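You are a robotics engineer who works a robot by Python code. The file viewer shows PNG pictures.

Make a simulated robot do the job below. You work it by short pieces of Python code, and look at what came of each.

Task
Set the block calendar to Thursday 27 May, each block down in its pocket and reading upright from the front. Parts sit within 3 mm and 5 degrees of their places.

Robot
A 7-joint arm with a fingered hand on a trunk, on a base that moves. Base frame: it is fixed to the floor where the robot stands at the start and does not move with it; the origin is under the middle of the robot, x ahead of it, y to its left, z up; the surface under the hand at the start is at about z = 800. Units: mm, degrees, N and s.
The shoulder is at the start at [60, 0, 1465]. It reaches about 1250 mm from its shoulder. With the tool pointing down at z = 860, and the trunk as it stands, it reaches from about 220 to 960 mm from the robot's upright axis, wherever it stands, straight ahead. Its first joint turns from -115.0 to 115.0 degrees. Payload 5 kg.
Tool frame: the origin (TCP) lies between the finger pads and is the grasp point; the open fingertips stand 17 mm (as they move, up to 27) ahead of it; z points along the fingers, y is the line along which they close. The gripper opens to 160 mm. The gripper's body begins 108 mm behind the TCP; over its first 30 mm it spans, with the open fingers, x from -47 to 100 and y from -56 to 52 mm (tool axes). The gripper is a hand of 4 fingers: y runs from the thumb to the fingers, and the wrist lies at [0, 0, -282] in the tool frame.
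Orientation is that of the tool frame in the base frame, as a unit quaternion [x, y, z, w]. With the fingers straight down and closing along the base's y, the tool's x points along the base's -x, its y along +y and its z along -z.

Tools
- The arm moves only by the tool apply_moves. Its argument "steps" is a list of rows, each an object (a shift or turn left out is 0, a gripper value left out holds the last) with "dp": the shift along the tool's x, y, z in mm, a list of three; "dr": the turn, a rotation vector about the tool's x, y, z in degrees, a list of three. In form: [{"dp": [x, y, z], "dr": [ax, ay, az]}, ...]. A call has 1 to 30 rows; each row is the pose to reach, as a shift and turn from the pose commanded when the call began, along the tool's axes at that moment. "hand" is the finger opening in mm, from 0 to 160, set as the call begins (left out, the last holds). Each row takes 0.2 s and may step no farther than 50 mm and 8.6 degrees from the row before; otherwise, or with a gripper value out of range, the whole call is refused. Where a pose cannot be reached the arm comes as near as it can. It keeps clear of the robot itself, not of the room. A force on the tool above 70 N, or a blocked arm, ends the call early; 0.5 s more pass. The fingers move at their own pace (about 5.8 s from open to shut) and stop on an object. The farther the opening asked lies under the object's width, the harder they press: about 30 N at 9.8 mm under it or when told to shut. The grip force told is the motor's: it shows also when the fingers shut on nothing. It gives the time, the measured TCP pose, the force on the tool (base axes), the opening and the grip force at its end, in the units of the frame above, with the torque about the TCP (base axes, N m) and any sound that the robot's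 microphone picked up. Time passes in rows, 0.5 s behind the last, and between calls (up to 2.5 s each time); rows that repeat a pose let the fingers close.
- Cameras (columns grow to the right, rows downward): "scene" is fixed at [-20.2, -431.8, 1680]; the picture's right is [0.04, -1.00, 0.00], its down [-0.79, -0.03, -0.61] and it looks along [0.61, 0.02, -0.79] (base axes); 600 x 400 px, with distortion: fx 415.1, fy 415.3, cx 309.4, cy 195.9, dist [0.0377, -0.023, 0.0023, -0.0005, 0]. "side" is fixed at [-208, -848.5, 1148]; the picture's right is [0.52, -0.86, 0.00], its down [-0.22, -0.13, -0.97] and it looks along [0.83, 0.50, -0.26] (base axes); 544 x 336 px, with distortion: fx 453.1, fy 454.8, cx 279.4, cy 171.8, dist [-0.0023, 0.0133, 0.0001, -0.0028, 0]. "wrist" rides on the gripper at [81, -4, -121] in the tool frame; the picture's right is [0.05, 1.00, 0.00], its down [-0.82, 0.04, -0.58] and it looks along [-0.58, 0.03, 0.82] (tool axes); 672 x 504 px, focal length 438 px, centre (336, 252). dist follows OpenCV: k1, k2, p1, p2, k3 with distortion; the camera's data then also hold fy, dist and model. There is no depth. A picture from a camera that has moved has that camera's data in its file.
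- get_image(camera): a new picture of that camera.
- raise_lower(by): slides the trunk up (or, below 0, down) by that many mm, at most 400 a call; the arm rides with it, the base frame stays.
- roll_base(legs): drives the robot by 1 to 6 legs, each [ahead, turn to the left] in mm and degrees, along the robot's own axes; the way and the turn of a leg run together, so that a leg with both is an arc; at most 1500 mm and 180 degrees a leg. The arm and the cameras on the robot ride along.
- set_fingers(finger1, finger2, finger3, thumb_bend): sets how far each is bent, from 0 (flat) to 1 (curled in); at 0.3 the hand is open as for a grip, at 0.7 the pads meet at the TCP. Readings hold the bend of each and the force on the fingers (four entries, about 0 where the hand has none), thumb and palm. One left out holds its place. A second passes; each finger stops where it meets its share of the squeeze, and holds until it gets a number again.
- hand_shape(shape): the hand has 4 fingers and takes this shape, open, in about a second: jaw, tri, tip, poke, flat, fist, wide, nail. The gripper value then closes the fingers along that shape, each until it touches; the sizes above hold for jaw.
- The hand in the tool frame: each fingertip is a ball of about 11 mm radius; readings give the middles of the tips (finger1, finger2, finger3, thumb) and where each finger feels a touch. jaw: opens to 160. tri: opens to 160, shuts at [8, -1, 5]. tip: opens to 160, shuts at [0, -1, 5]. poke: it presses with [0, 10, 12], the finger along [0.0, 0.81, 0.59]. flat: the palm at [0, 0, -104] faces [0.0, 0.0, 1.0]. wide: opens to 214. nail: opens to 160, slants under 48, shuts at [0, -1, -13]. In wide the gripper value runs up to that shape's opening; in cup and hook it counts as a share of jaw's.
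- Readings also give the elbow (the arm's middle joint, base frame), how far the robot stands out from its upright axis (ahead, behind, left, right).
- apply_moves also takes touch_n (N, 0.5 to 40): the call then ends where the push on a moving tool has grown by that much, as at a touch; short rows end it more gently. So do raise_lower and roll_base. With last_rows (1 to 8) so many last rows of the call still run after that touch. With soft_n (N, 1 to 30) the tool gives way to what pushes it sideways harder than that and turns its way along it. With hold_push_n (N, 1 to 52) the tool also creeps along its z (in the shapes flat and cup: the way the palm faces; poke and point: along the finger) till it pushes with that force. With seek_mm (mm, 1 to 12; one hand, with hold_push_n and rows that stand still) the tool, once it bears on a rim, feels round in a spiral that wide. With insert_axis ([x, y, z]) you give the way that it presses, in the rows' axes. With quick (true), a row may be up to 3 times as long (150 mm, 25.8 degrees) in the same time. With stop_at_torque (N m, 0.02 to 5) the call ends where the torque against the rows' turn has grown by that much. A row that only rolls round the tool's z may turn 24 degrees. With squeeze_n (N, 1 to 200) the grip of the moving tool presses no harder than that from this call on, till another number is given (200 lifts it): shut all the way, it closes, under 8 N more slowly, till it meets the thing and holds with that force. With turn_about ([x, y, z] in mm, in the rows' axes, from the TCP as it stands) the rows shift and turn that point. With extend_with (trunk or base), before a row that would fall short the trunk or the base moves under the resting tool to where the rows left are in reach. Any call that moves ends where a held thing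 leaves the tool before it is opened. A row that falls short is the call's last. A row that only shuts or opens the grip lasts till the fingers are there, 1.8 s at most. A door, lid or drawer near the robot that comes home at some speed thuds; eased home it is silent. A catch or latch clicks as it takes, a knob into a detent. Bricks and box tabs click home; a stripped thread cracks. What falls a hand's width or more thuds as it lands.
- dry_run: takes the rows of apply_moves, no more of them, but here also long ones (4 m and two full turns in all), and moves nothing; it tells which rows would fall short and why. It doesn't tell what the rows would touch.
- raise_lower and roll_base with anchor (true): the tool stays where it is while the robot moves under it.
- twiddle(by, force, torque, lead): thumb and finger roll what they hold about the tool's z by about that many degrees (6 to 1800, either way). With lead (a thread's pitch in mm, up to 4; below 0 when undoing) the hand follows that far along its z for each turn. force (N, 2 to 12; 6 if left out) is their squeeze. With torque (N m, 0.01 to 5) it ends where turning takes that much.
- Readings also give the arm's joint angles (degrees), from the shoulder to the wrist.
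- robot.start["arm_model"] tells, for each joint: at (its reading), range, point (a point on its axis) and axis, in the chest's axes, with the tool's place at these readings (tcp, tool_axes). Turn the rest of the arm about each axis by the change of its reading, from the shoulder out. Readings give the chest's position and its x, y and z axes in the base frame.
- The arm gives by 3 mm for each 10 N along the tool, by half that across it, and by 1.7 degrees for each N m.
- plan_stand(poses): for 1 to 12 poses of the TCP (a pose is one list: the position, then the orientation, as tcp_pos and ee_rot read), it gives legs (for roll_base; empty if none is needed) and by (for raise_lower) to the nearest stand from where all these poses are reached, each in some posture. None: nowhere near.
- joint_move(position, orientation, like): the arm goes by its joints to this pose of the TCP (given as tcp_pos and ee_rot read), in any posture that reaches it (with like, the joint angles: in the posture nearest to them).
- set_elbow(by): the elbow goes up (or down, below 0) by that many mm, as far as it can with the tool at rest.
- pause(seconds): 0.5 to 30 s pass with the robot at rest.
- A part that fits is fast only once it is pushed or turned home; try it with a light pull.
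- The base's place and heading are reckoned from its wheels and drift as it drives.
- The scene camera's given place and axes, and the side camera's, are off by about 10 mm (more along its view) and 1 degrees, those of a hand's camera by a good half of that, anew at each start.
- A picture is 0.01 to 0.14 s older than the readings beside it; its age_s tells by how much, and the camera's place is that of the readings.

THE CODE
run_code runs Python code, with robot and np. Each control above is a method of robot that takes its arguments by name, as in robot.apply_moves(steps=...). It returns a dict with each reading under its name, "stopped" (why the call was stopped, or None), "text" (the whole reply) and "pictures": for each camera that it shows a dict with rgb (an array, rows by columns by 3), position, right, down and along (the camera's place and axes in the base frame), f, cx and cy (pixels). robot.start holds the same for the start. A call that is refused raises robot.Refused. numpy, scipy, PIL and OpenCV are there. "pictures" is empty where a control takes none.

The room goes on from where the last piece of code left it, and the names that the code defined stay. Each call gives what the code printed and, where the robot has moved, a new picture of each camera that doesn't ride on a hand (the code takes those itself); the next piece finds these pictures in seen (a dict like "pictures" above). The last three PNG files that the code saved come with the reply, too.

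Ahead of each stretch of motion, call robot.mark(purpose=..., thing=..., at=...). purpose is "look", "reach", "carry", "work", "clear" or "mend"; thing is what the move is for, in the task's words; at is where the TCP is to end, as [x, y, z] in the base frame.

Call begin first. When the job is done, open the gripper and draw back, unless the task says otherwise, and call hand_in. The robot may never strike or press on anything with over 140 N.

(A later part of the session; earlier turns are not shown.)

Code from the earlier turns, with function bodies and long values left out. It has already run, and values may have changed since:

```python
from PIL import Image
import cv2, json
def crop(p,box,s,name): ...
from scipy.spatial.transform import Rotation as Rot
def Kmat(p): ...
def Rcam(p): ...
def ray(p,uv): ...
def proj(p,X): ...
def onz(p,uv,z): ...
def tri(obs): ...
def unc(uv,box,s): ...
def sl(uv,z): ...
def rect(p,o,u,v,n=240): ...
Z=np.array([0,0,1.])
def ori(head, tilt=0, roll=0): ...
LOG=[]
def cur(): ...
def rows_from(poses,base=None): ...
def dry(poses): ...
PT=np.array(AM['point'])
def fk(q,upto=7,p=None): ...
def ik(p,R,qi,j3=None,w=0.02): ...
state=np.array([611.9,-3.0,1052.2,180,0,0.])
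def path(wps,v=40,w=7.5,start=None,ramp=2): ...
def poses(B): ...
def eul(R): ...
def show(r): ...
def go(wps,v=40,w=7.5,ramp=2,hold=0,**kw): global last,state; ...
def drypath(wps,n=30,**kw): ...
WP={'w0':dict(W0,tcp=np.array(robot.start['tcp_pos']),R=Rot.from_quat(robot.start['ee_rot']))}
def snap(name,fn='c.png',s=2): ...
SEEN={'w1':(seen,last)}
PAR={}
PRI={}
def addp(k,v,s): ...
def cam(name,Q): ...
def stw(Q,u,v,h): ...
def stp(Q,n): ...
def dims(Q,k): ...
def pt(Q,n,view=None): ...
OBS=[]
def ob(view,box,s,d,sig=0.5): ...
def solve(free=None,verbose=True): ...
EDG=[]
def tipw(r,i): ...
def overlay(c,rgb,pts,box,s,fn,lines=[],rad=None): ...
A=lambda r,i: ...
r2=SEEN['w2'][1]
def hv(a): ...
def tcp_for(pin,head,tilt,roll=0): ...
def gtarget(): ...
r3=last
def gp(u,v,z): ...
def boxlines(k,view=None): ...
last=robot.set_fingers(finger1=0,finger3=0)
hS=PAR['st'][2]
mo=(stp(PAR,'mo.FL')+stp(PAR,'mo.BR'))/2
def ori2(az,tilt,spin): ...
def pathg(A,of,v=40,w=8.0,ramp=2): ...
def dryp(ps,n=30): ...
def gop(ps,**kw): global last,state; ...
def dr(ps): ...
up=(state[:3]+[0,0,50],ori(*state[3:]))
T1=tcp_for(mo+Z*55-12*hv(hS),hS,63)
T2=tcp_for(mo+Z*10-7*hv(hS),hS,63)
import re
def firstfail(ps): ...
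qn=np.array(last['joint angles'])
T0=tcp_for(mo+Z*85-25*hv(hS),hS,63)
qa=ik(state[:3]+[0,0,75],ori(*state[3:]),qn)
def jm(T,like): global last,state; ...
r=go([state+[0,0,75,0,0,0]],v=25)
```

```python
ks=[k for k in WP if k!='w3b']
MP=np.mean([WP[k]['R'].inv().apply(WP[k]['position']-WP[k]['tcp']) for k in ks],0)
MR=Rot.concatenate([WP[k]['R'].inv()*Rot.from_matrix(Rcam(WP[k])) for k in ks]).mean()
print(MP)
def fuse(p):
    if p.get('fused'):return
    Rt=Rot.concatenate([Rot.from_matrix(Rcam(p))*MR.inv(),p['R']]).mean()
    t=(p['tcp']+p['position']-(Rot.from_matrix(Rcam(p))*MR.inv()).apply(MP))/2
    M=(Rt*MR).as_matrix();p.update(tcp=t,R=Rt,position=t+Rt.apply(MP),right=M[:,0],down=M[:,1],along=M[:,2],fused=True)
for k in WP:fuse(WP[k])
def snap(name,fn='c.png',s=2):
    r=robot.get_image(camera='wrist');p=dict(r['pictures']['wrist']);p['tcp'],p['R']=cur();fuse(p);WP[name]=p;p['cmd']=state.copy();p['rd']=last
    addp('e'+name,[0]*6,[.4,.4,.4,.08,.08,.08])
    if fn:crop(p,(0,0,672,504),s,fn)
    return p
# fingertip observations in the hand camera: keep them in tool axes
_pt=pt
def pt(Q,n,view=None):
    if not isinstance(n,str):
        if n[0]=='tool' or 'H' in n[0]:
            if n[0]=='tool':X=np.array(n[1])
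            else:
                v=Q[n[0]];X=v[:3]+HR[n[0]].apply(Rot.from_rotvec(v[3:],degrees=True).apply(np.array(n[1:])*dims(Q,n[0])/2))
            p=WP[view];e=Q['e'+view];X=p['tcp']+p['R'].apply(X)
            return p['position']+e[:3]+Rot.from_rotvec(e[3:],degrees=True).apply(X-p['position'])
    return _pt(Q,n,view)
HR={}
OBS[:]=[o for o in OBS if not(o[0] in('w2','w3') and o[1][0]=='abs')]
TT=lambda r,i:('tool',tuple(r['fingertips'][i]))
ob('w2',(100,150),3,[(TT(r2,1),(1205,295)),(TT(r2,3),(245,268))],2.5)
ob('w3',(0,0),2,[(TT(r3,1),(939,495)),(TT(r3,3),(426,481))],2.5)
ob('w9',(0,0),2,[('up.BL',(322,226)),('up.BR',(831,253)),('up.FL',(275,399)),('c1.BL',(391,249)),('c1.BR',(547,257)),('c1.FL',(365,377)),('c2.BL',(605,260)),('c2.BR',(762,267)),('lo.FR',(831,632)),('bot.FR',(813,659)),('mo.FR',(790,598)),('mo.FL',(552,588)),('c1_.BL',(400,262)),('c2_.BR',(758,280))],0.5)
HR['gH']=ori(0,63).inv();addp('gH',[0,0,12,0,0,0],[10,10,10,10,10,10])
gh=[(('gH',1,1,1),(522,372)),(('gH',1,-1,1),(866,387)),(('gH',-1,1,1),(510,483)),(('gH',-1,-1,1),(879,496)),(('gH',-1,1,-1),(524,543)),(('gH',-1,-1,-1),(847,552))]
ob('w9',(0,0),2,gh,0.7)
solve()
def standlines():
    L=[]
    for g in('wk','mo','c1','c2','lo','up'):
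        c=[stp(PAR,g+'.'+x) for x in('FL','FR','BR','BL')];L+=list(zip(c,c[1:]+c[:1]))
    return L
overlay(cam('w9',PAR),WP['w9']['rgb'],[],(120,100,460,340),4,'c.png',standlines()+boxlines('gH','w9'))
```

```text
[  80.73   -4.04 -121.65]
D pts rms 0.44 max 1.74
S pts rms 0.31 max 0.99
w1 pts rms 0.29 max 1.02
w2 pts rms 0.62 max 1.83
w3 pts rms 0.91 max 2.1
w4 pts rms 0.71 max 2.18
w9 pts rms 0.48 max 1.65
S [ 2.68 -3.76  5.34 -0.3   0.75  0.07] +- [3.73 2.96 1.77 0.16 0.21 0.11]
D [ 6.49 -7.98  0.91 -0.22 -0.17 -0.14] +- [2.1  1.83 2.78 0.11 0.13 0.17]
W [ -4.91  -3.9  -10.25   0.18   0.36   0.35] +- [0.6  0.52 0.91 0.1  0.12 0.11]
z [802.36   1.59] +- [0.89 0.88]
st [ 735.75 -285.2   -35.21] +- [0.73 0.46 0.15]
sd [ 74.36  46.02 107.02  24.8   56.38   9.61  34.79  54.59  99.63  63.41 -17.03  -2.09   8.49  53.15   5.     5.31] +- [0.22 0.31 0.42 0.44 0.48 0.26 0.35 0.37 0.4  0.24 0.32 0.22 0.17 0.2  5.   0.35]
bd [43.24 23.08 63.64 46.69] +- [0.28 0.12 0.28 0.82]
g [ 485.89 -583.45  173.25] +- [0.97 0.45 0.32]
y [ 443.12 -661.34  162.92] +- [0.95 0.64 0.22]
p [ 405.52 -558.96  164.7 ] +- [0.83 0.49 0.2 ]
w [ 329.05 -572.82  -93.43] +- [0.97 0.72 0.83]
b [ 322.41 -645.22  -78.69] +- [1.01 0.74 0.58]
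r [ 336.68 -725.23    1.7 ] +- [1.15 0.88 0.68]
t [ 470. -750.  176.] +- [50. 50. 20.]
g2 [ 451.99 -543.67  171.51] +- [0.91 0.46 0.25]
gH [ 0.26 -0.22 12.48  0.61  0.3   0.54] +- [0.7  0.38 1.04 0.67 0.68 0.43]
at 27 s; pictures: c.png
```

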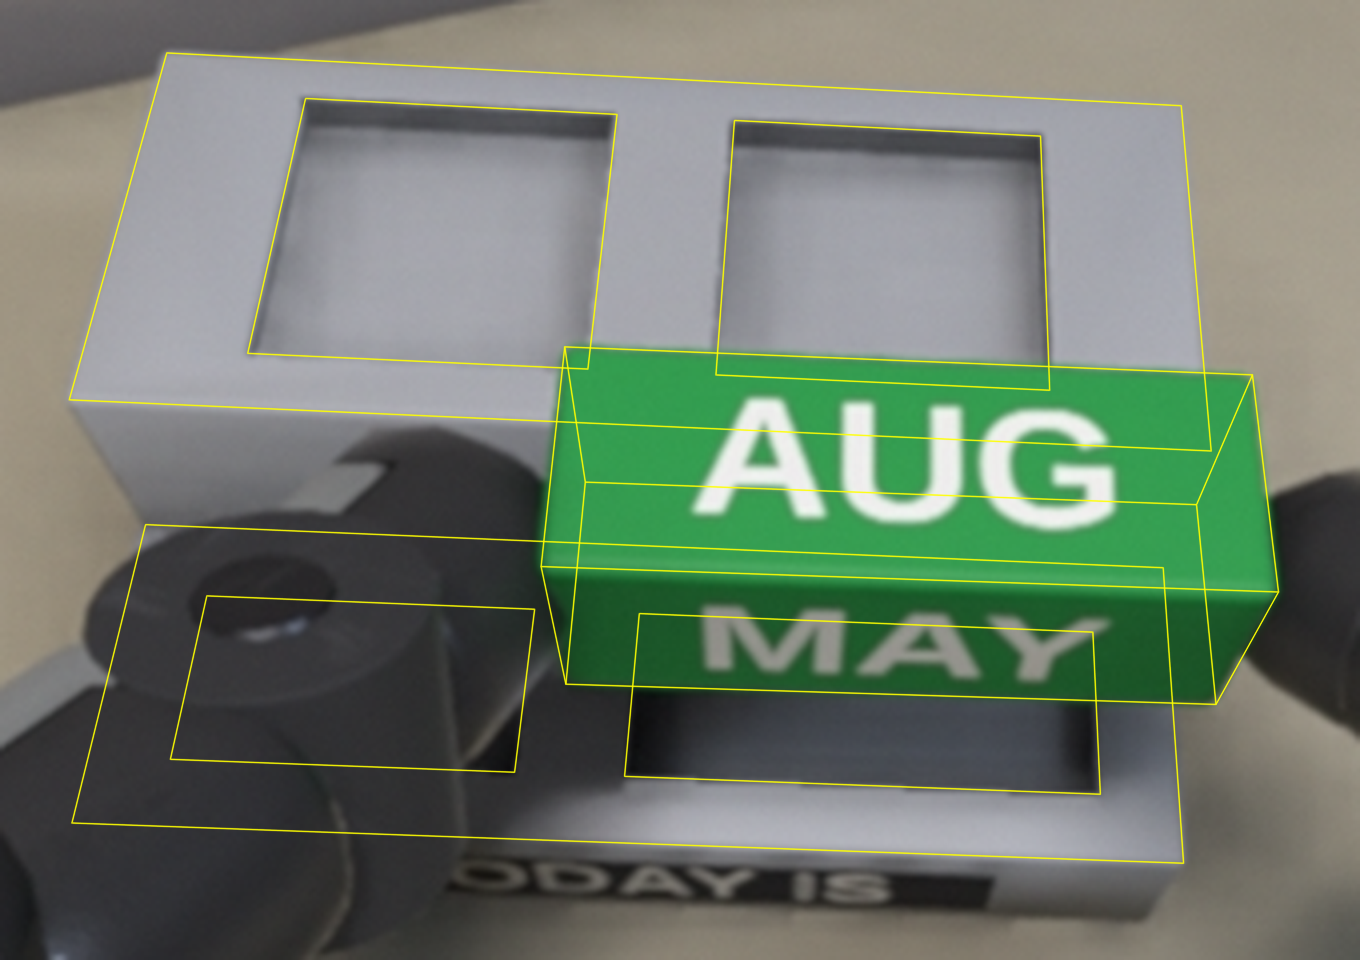

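```python
def pocket(g):return (stp(PAR,g+'.FL')+stp(PAR,g+'.BR'))/2
def place_pose(k,g,dz,du=0,dv=0,kr=1.0,Rx=None):
    hS=PAR['st'][2];v=PAR[k]
    Rb=Rot.from_euler('z',hS,degrees=True)
    if Rx is not None:Rb=Rb*Rx
    R=Rb*(HR[k]*Rot.from_rotvec(kr*v[3:],degrees=True)).inv()
    cen=pocket(g)+Z*(dims(PAR,k)[2]/2+dz)+du*hv(hS-90)+dv*hv(hS)
    e=eul(R);e[0]+=360*round((state[3]-e[0])/360)
    return np.r_[cen-R.apply(v[:3]),e]
def rel(k,g,view):
    hS=PAR['st'][2];B=np.array([hv(hS-90),hv(hS),Z])
    cen=pt(PAR,(k,0,0,-1),view);ax=[pt(PAR,(k,)+a,view)-cen for a in[(0,-1,-1),(1,0,-1)]];ax=[B@a/np.linalg.norm(a) for a in ax]
    print('bottom centre (right,back,up)',B@(cen-pocket(g)),'yaw',np.degrees(ax[0][1]).round(2),'right end up',np.degrees(ax[0][2]).round(2),'back up',np.degrees(ax[1][2]).round(2))
    return B@(cen-pocket(g))
Ta=place_pose('gH','mo',35,dv=-4,kr=.6);Tb=place_pose('gH','mo',5,kr=.6);Tc=place_pose('gH','mo',-5,kr=.6);print(Ta,Tb)
if dryp(poses(path([Ta,Tb,Tc],v=22))):
    robot.mark(purpose='carry',thing='month block (MAY)',at=list(Tc[:3]))
    r=go([Ta,Tb],v=22)
    snap('w10',None)
    overlay(cam('w10',PAR),WP['w10']['rgb'],[],(60,0,510,340),3,'c.png',standlines()+boxlines('gH','w10'))
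    rel('gH','mo','w10');print([tipw(last,i) for i in range(4)])
```

```text
[ 723.67 -314.35  879.09  -35.54   63.18   -0.36] [ 726.94 -316.66  849.09  -35.54   63.18   -0.36]
6 every row is in reach
fingertips at the last pose, as now bent (base frame): [[663.0, -416.0, 871.0], [708.0, -352.0, 837.0], [641.0, -400.0, 817.0], [754.0, -285.0, 837.0]]
6 rows
stopped None | t 28.6 pos [727.0, -316.9, 849.4] eul [-35.3   63.06  -0.07] F [-0.5, 1.0, 0.0] M [0.0, 0.01, -0.04] w 148.5 11.0
  q [60.0, 102.4, 38.6, 98.4, -7.4, -72.3, 43.5] ff [0.0, 11.0, 0.1, 0.0, 11.1, 0.0] tips [[30.1, 118.1, -9.2], [0.5, 40.0, 5.7], [-29.8, 118.1, -8.4], [0.2, -41.6, 3.6]]
   {'touch': [None, [0.2, 31.7, 5.8], None, [0.6, -32.2, 3.9]], "joints allow a turn about the tool's z of": [20.0, -280.0]}
bottom centre (right,back,up) [-0.17  0.45  6.  ] yaw 0.35 right end up -0.53 back up -0.19
[array([ 663.22, -416.4 ,  880.55]), array([ 708.22, -352.62,  847.31]), array([ 641.61, -401.18,  826.79]), array([ 753.73, -284.86,  847.9 ])]
at 29 s; pictures: scene, side, c.png
```

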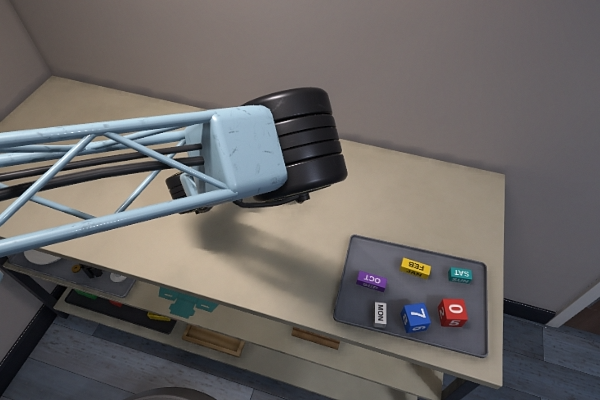

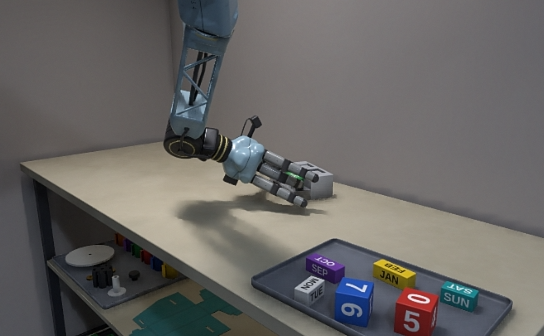

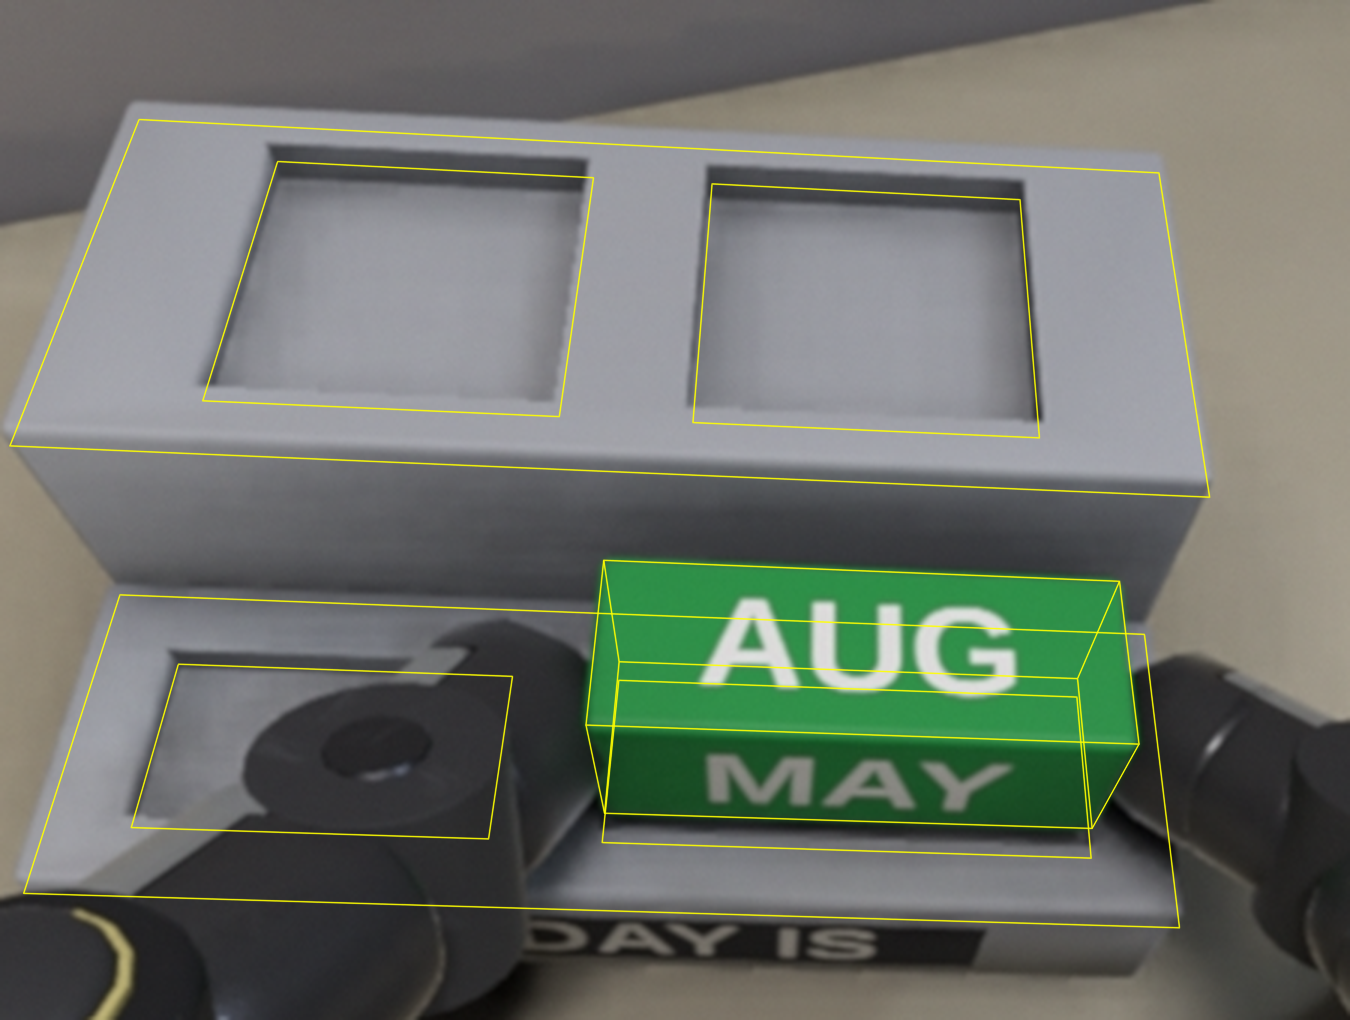

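```python
from scipy.ndimage import map_coordinates,gaussian_filter
old=WP['w10'];snap('w10',None)
print(cv2.phaseCorrelate(old['rgb'][:200].mean(2),WP['w10']['rgb'][:200].mean(2)),old['position'],WP['w10']['position'])
ob('w10',(60,0),3,[('up.BL',(130,101)),('up.BR',(1161,153)),('up.FL',(2,432)),('up.FR',(1211,482)),('c1.BL',(267,144)),('c1.BR',(590,159)),('c1.FL',(196,385)),('c1.FR',(554,401)),('c2.BL',(706,165)),('c2.BR',(1025,181)),('c2.FL',(686,406)),('c2.FR',(1043,422)),('lo.BL',(114,583)),('lo.FL',(16,880)),('lo.FR',(1179,916)),('bot.FR',(1134,976)),('wk.BL',(169,650)),('wk.FL',(124,815)),('wk_.BL',(186,665))],0.5)
ob('w10',(0,0),2,gh,0.7)
for k in PRI:
    if k.startswith('ew'):PRI[k]=(np.zeros(6),np.array([.7,.7,.7,.15,.15,.15]))
solve()
print(PAR['ew9'],PAR['ew10'],PAR['ew1'])
rel('gH','mo','w10')
overlay(cam('w10',PAR),WP['w10']['rgb'],[],(60,0,510,340),3,'c.png',standlines()+boxlines('gH','w10'))
crop(WP['w10'],(230,170,470,330),5,'b.png')
```

```text
((0.5041650156186961, -0.014092078050751411), 0.988881307634964) [ 671.13 -271.82  977.14] [ 671.13 -271.82  977.14]
D pts rms 0.44 max 1.73
S pts rms 0.31 max 1.01
w1 pts rms 0.31 max 1.25
w10 pts rms 0.42 max 1.1
w2 pts rms 0.62 max 1.99
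w3 pts rms 0.96 max 2.46
w4 pts rms 0.7 max 2.12
w9 pts rms 0.5 max 1.89
S [ 2.1  -2.53  6.06 -0.22  0.78  0.09] +- [3.84 3.07 1.93 0.17 0.21 0.11]
D [ 6.03 -7.29  1.79 -0.17 -0.14 -0.14] +- [2.1  1.88 2.91 0.12 0.13 0.17]
W [-4.53 -4.13 -9.81  0.08  0.26  0.34] +- [0.53 0.49 0.95 0.11 0.12 0.12]
z [802.77   1.06] +- [0.91 0.93]
st [ 736.11 -285.18  -35.26] +- [0.77 0.57 0.15]
sd [ 74.29  45.83 106.94  24.71  56.26   9.57  34.9   54.46  99.51  63.44 -17.03  -2.05   8.33  53.31   4.35   5.38] +- [0.24 0.23 0.39 0.37 0.4  0.18 0.23 0.26 0.37 0.23 0.32 0.22 0.1  0.2  0.44 0.34]
bd [43.2  23.09 63.6  46.68] +- [0.29 0.12 0.29 0.83]
g [ 486.29 -583.07  173.17] +- [1.04 0.52 0.33]
y [ 443.42 -660.92  162.8 ] +- [1.01 0.7  0.23]
p [ 405.83 -558.55  164.71] +- [0.89 0.52 0.2 ]
w [ 329.39 -572.41  -93.46] +- [1.04 0.74 0.83]
b [ 322.72 -644.75  -78.72] +- [1.08 0.76 0.58]
r [ 336.92 -724.72    1.66] +- [1.23 0.92 0.68]
t [ 470. -750.  176.] +- [50. 50. 20.]
g2 [ 452.29 -543.28  171.56] +- [0.97 0.51 0.27]
gH [-0.03 -0.1  12.76  0.67  0.39  0.57] +- [0.7  0.39 1.04 0.48 0.49 0.32]
[ 0.21 -0.01  0.49 -0.01  0.    0.05] [-0.12 -0.24 -1.05  0.24  0.14 -0.02] [ 0.04  0.06 -0.02  0.08  0.02 -0.07]
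bottom centre (right,back,up) [ 0.11 -0.36  3.86] yaw 0.4 right end up -0.72 back up -0.54
at 29 s; pictures: c.png, b.png
```

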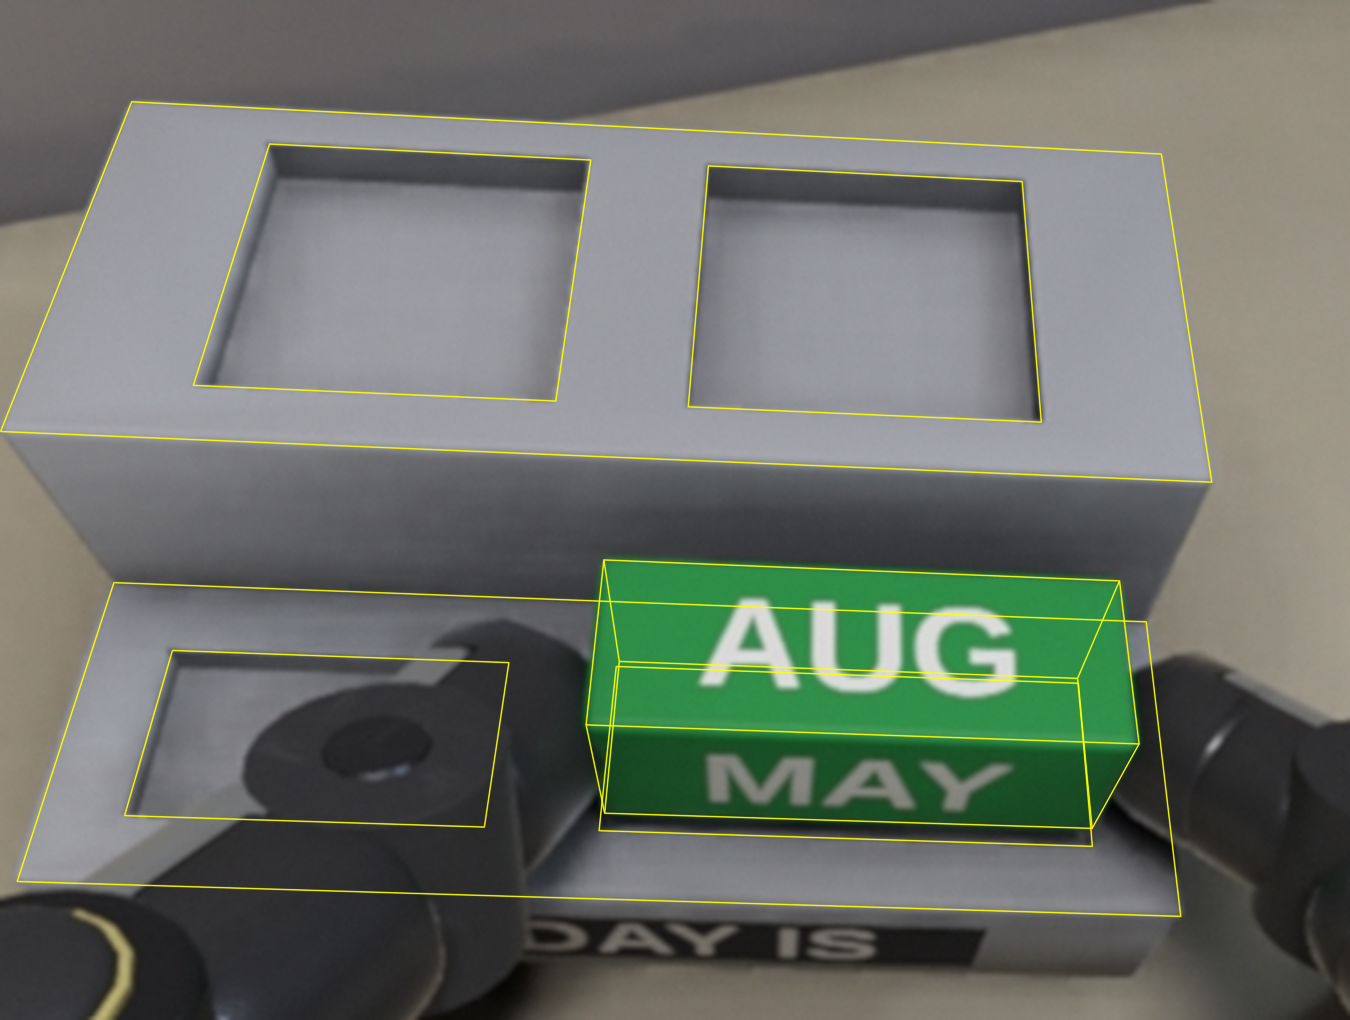

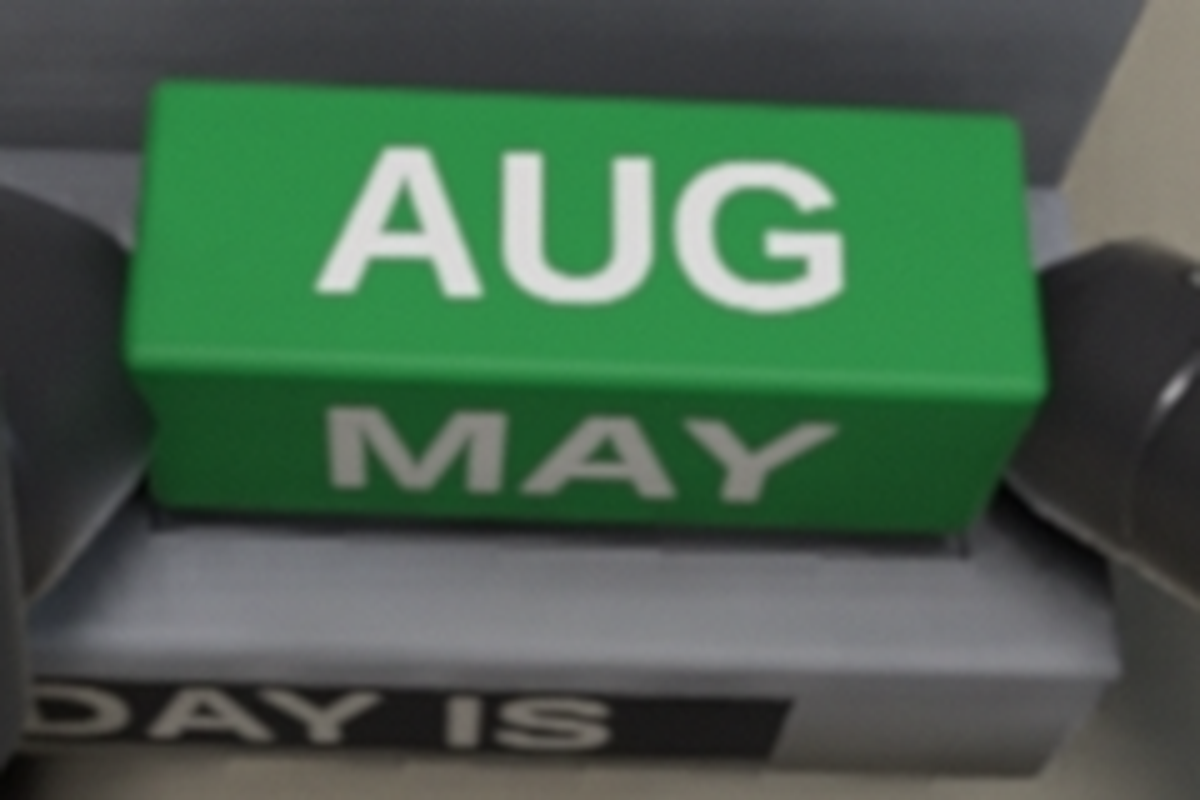

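```python
hS=PAR['st'][2]
def sh(du=0,dv=0,dz=0,dh=0,dt=0,dr_=0,s=None):
    s=state if s is None else s
    return s+np.r_[du*hv(hS-90)+dv*hv(hS)+dz*Z,dh,dt,dr_]
r=go([sh(0,.5,-2.5,-.2),sh(0,.5,-9,-.2)],v=1.8,ramp=0,touch_n=3)
snap('w11',None)
crop(WP['w11'],(200,150,500,350),4,'b.png')
```

```text
6 rows
stopped stopped in row 6: the force on the tool changed by as much as was asked; the commanded pose now lies on the row's line, as far along as the tool got | t 30.2 pos [727.3, -317.3, 843.5] eul [-35.55  63.21  -0.  ] F [0.0, 0.8, 0.9] M [0.01, -0.01, -0.02] w 148.5 11.6
  q [59.9, 102.9, 38.4, 97.6, -7.7, -71.9, 43.8] ff [0.0, 11.0, 0.1, 0.1, 11.8, 0.0] tips [[30.1, 118.1, -9.2], [0.5, 40.0, 5.7], [-29.8, 118.1, -8.4], [0.2, -41.6, 3.6]]
   {'touch': [None, [0.2, 31.9, 5.9], None, [-0.8, -33.4, 5.3]], "joints allow a turn about the tool's z of": [20.0, -280.0], 'stopped in row 6': "the force on the tool changed by as much as was asked; the commanded pose now lies on the row's line, as far along as the tool got"}
at 30 s; pictures: scene, side, b.png
```

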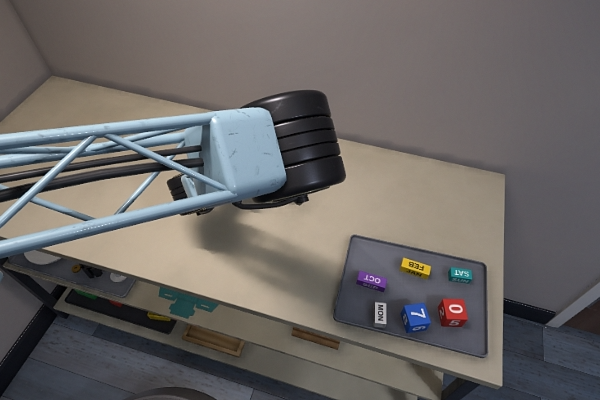

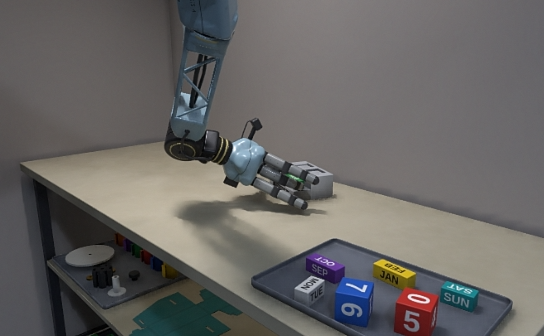

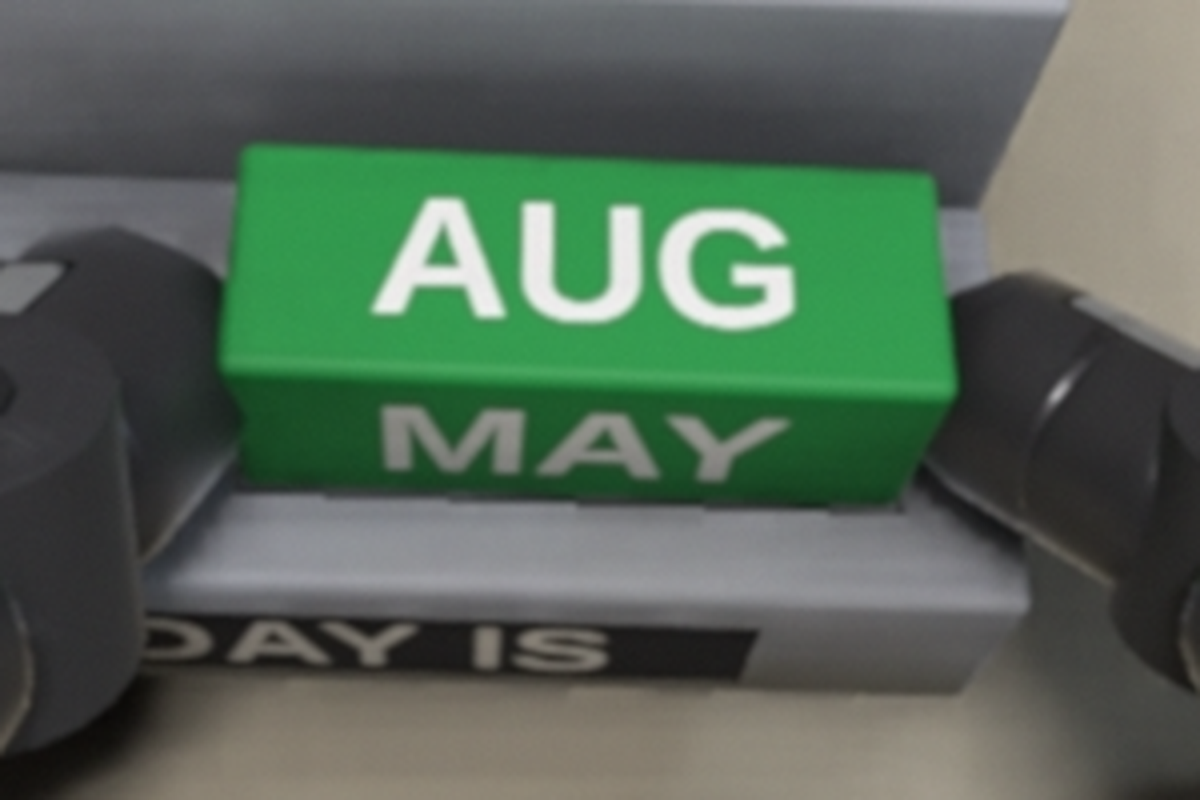

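```python
def detect(view,n1,n2,t0=.08,t1=.92,rng=4,N=10,sig=0.6,thr=2.0):
    c=cam(view,PAR);a,b=proj(c,[pt(PAR,n1,view),pt(PAR,n2,view)])
    im=c['rgb'].astype(float);L=np.linalg.norm(b-a);t=(b-a)/L;n=np.array([-t[1],t[0]])
    ss=np.arange(-rng-1,rng+1.01,.25);out=[];hw=max(1,L*(t1-t0)/N/2)
    for u in t0+(t1-t0)*(np.arange(N)+.5)/N:
        m=a+(b-a)*u
        if not(3<m[0]<im.shape[1]-4 and 3<m[1]<im.shape[0]-4):continue
        G=m+ss[:,None,None]*n+np.linspace(-hw,hw,9)[None,:,None]*t
        pr=np.stack([map_coordinates(im[...,k],[G[...,1],G[...,0]],order=1,mode='nearest').mean(1) for k in range(3)],1)
        g=np.linalg.norm(gaussian_filter(pr,(2.5,0),order=(1,0),mode='nearest'),axis=1)*4
        i=4+np.argmax(g[4:-4])
        if g[i]<thr or i in(4,len(g)-5):continue
        out.append(m+n*(ss[i]+.25*.5*(g[i-1]-g[i+1])/(g[i-1]-2*g[i]+g[i+1])))
    EDG[:]=[e for e in EDG if e[:3]!=(view,n1,n2)]
    if len(out)>=3:EDG.append((view,n1,n2,np.array(out),sig))
def solve_local(view,free,loose=True):
    global OBS,EDG
    O,E=OBS,EDG;OBS=[o for o in O if o[0]==view];EDG=[e for e in E if e[0]==view]
    PRI['e'+view]=(np.zeros(6),np.array([.8,.8,.8,.2,.2,.2]))
    try:solve(free)
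    finally:OBS,EDG=O,E
def drawedges(view,box,s,fn,lines):
    overlay(cam(view,PAR),WP[view]['rgb'],[],box,s,fn,lines);im=np.array(Image.open(fn))
    for e in EDG:
        if e[0]==view:
            for u in e[3]:cv2.circle(im,tuple(int(round(x)) for x in (u+.5-np.array(box[:2]))*s),2,(255,0,0),-1)
    Image.fromarray(im).save(fn)
SE=[('up.BL','up.BR'),('c1.BL','c1.BR'),('c2.BL','c2.BR'),('up.FL','up.FR'),('up.FL','up.BL'),('up.FR','up.BR'),('c1.FL','c1.BL'),('c2.FR','c2.BR'),('lo.FL','lo.BL'),('lo.FL','lo.FR',.5,.95)]
GE=lambda k:[((k,1,1,1),(k,1,-1,1)),((k,-1,1,1),(k,-1,-1,1)),((k,1,1,1),(k,-1,1,1)),((k,1,-1,1),(k,-1,-1,1)),((k,-1,-1,1),(k,-1,-1,-1))]
HR['gH2']=HR['gH'];addp('gH2',PAR['gH'],[.4,.4,.4,1,3,1])
for rng in (5,2):
    for e in SE+GE('gH2'):detect('w11',*e,rng=rng)
    solve_local('w11',['ew11','gH2'])
print(PAR['ew11']);rel('gH2','mo','w11')
drawedges('w11',(60,0,510,340),3,'c.png',standlines()+boxlines('gH2','w11'))
```

```text
w11 edge rms 0.98
gH2 [ 0.37 -0.24 12.44  0.29 -1.93  0.16] +- [0.12 0.06 0.21 0.5  0.42 0.31]
w11 edge rms 0.53
gH2 [ 0.38 -0.25 12.4   0.38 -1.96  0.23] +- [0.12 0.06 0.21 0.5  0.41 0.3 ]
[ 0.22 -0.58  0.43  0.15  0.2   0.22]
bottom centre (right,back,up) [ 0.44  1.12 -1.04] yaw 0.18 right end up -0.37 back up 1.86
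at 30 s; pictures: c.png
```

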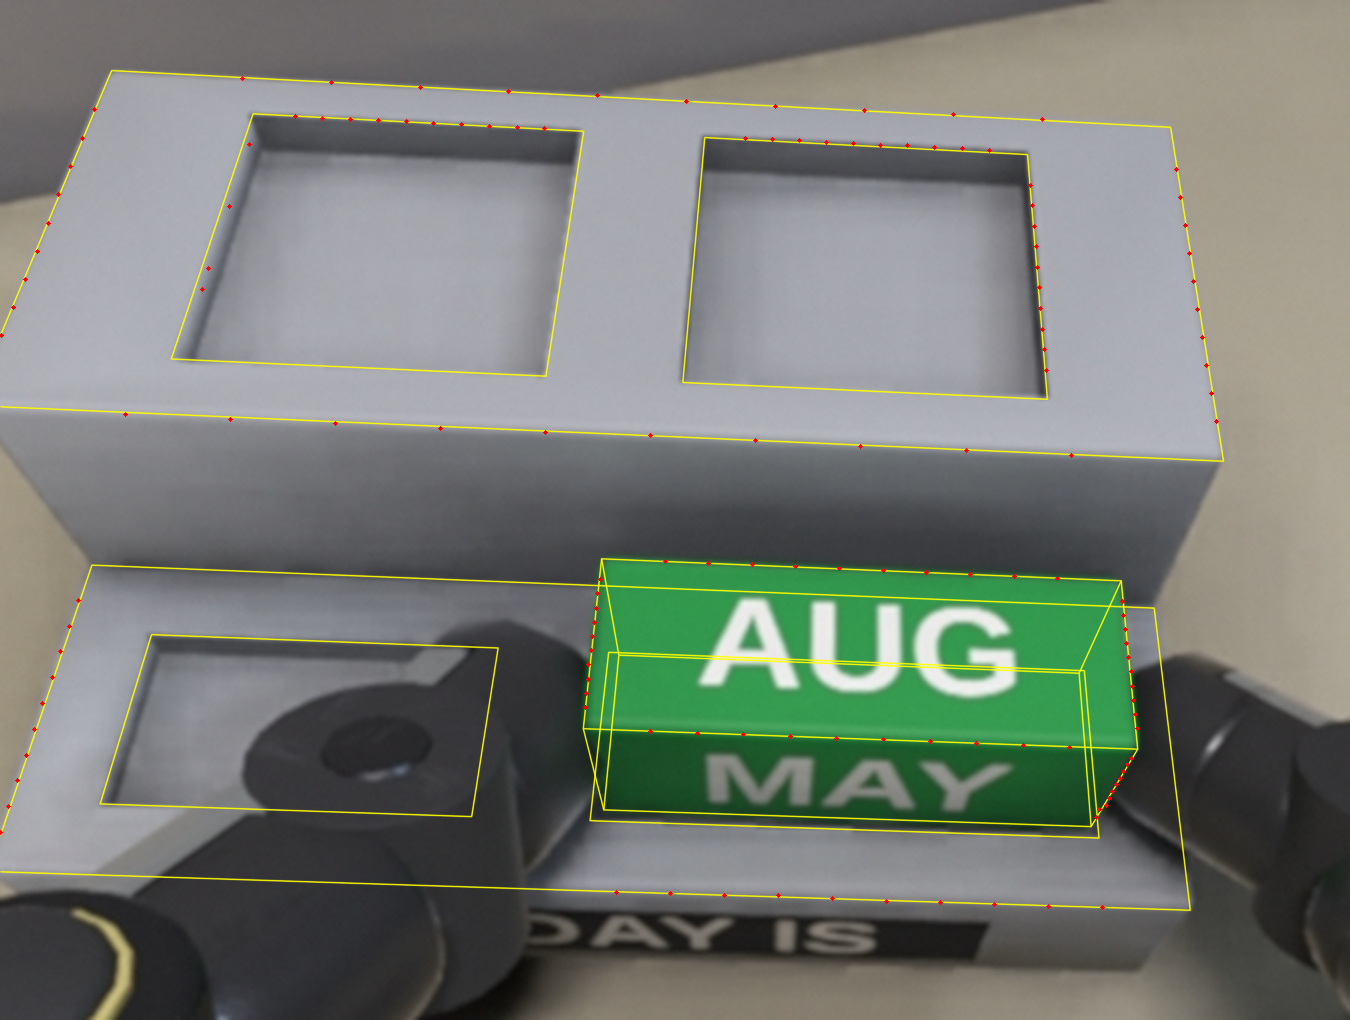

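```python
robot.mark(purpose='clear',thing='month block (MAY)',at=list(sh(0,-30,60)[:3]))
last=robot.set_fingers(finger2=0.49,thumb_bend=0.49);show(last);print(last['bend'])
snap('w12',None)
crop(WP['w12'],(200,150,500,350),4,'b.png')
```

```text
stopped None | t 31.1 pos [727.1, -317.7, 843.5] eul [-35.45  63.08  -0.11] F [-0.6, -0.2, 0.1] M [0.0, 0.04, 0.04] w 170.6 0.1
  q [59.9, 102.8, 38.4, 97.6, -7.6, -72.0, 43.8] ff [0.0, 0.1, 0.0, 0.0, 0.0, 0.0] tips [[29.8, 126.1, -15.9], [0.1, 52.3, 6.3], [-30.2, 125.7, -16.3], [0.3, -55.4, 4.1]]
   {'mean force': [-0.06, 0.11, -0.08]}
[0.0, 0.49, 0.0, 0.49]
at 31 s; pictures: scene, side, b.png
```

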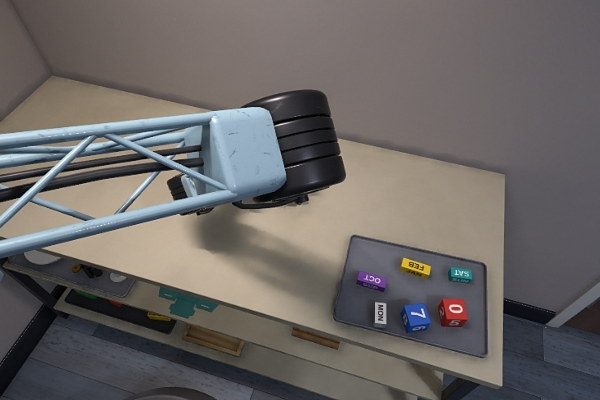

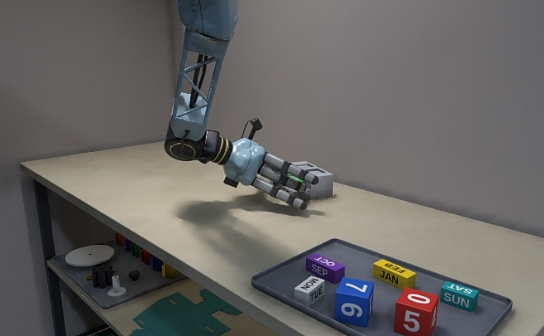

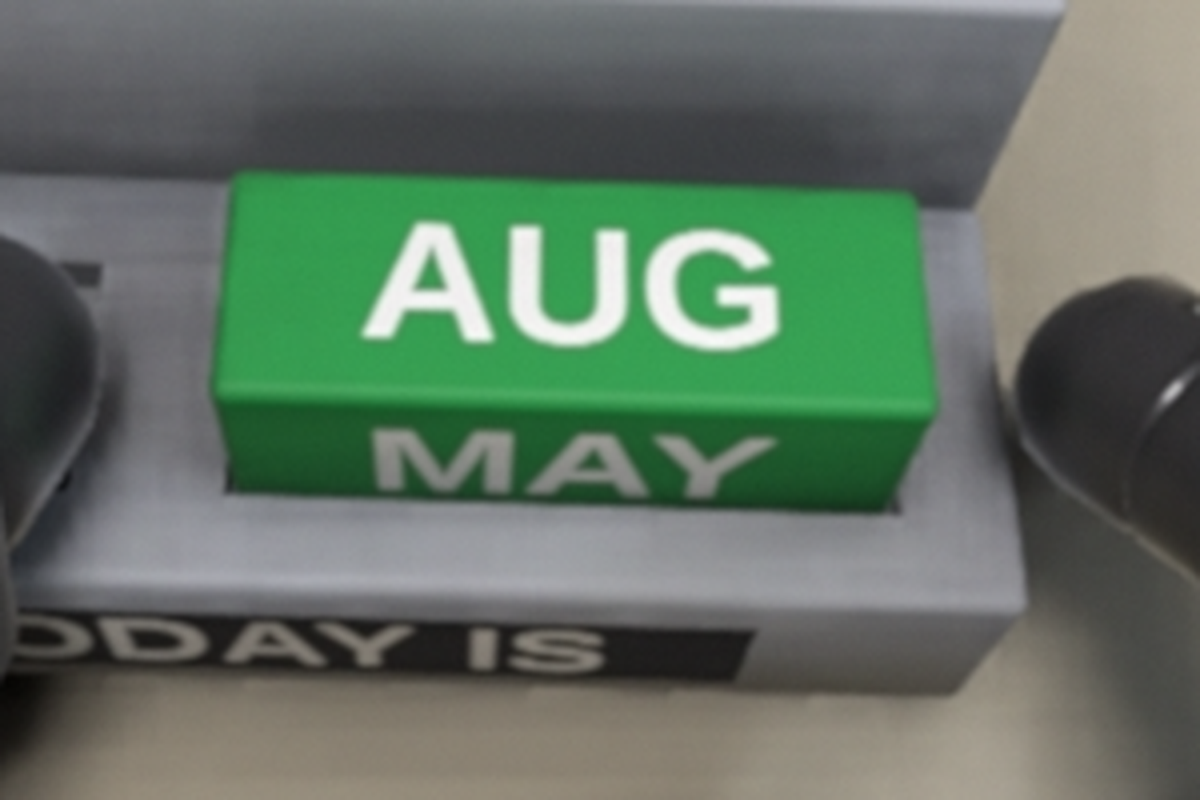

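```python
W_=[sh(0,-12,32),sh(10,-60,75,-5,-2),(520,-400,950,-68,55,0),(390,-515,945,-93,52,0)]
ps=poses(path(W_,v=38))
if dryp(ps):
    robot.mark(purpose='clear',thing='month block (MAY)',at=list(ps[3][0]))
    W0_=sh(0,-30,55)
    r=go([sh(0,-8,25),W0_],v=25)
    snap('w13','a.png')
    robot.mark(purpose='reach',thing='weekday block (THU)',at=[329,-583,822])
    r=go(W_[2:],v=40,hand=70)
    print(r['shape'])
    snap('w14')
```

```text
15 every row is in reach
fingertips at the last pose, as now bent (base frame): [[264.0, -512.0, 982.0], [337.0, -515.0, 944.0], [265.0, -475.0, 934.0], [445.0, -519.0, 945.0]]
5 rows
stopped None | t 32.6 pos [703.4, -300.7, 898.9] eul [-35.8   63.23  -0.4 ] F [0.6, 0.6, 0.6] M [0.01, -0.03, -0.01] w 169.3 0.1
  q [61.5, 98.4, 39.3, 107.3, -5.2, -77.4, 42.1] ff [0.1, 0.0, 0.1, 0.0, 0.1, 0.0] tips [[29.8, 126.1, -15.9], [0.1, 52.3, 6.3], [-30.2, 125.7, -16.3], [-0.3, -54.9, 3.4]]
   {"joints allow a turn about the tool's z of": [30.0, -300.0]}
12 rows
stopped None | t 35.4 pos [390.1, -514.1, 947.8] eul [-93.19  52.37  -0.06] F [0.2, -0.9, 0.5] M [-0.01, 0.05, 0.01] w 69.4 0.0
  q [90.8, 95.4, 47.7, 118.4, 24.9, -96.2, 50.8] ff [0.1, 0.1, 0.1, 0.0, 0.0, 0.0] tips [[29.7, 123.6, -15.2], [0.1, 46.1, 6.1], [-30.0, 124.8, -15.6], [0.3, -46.9, 4.0]]
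   {"joints allow a turn about the tool's z of": [50.0, -360.0]}
tip
at 35 s; pictures: scene, side, a.png, c.png
```

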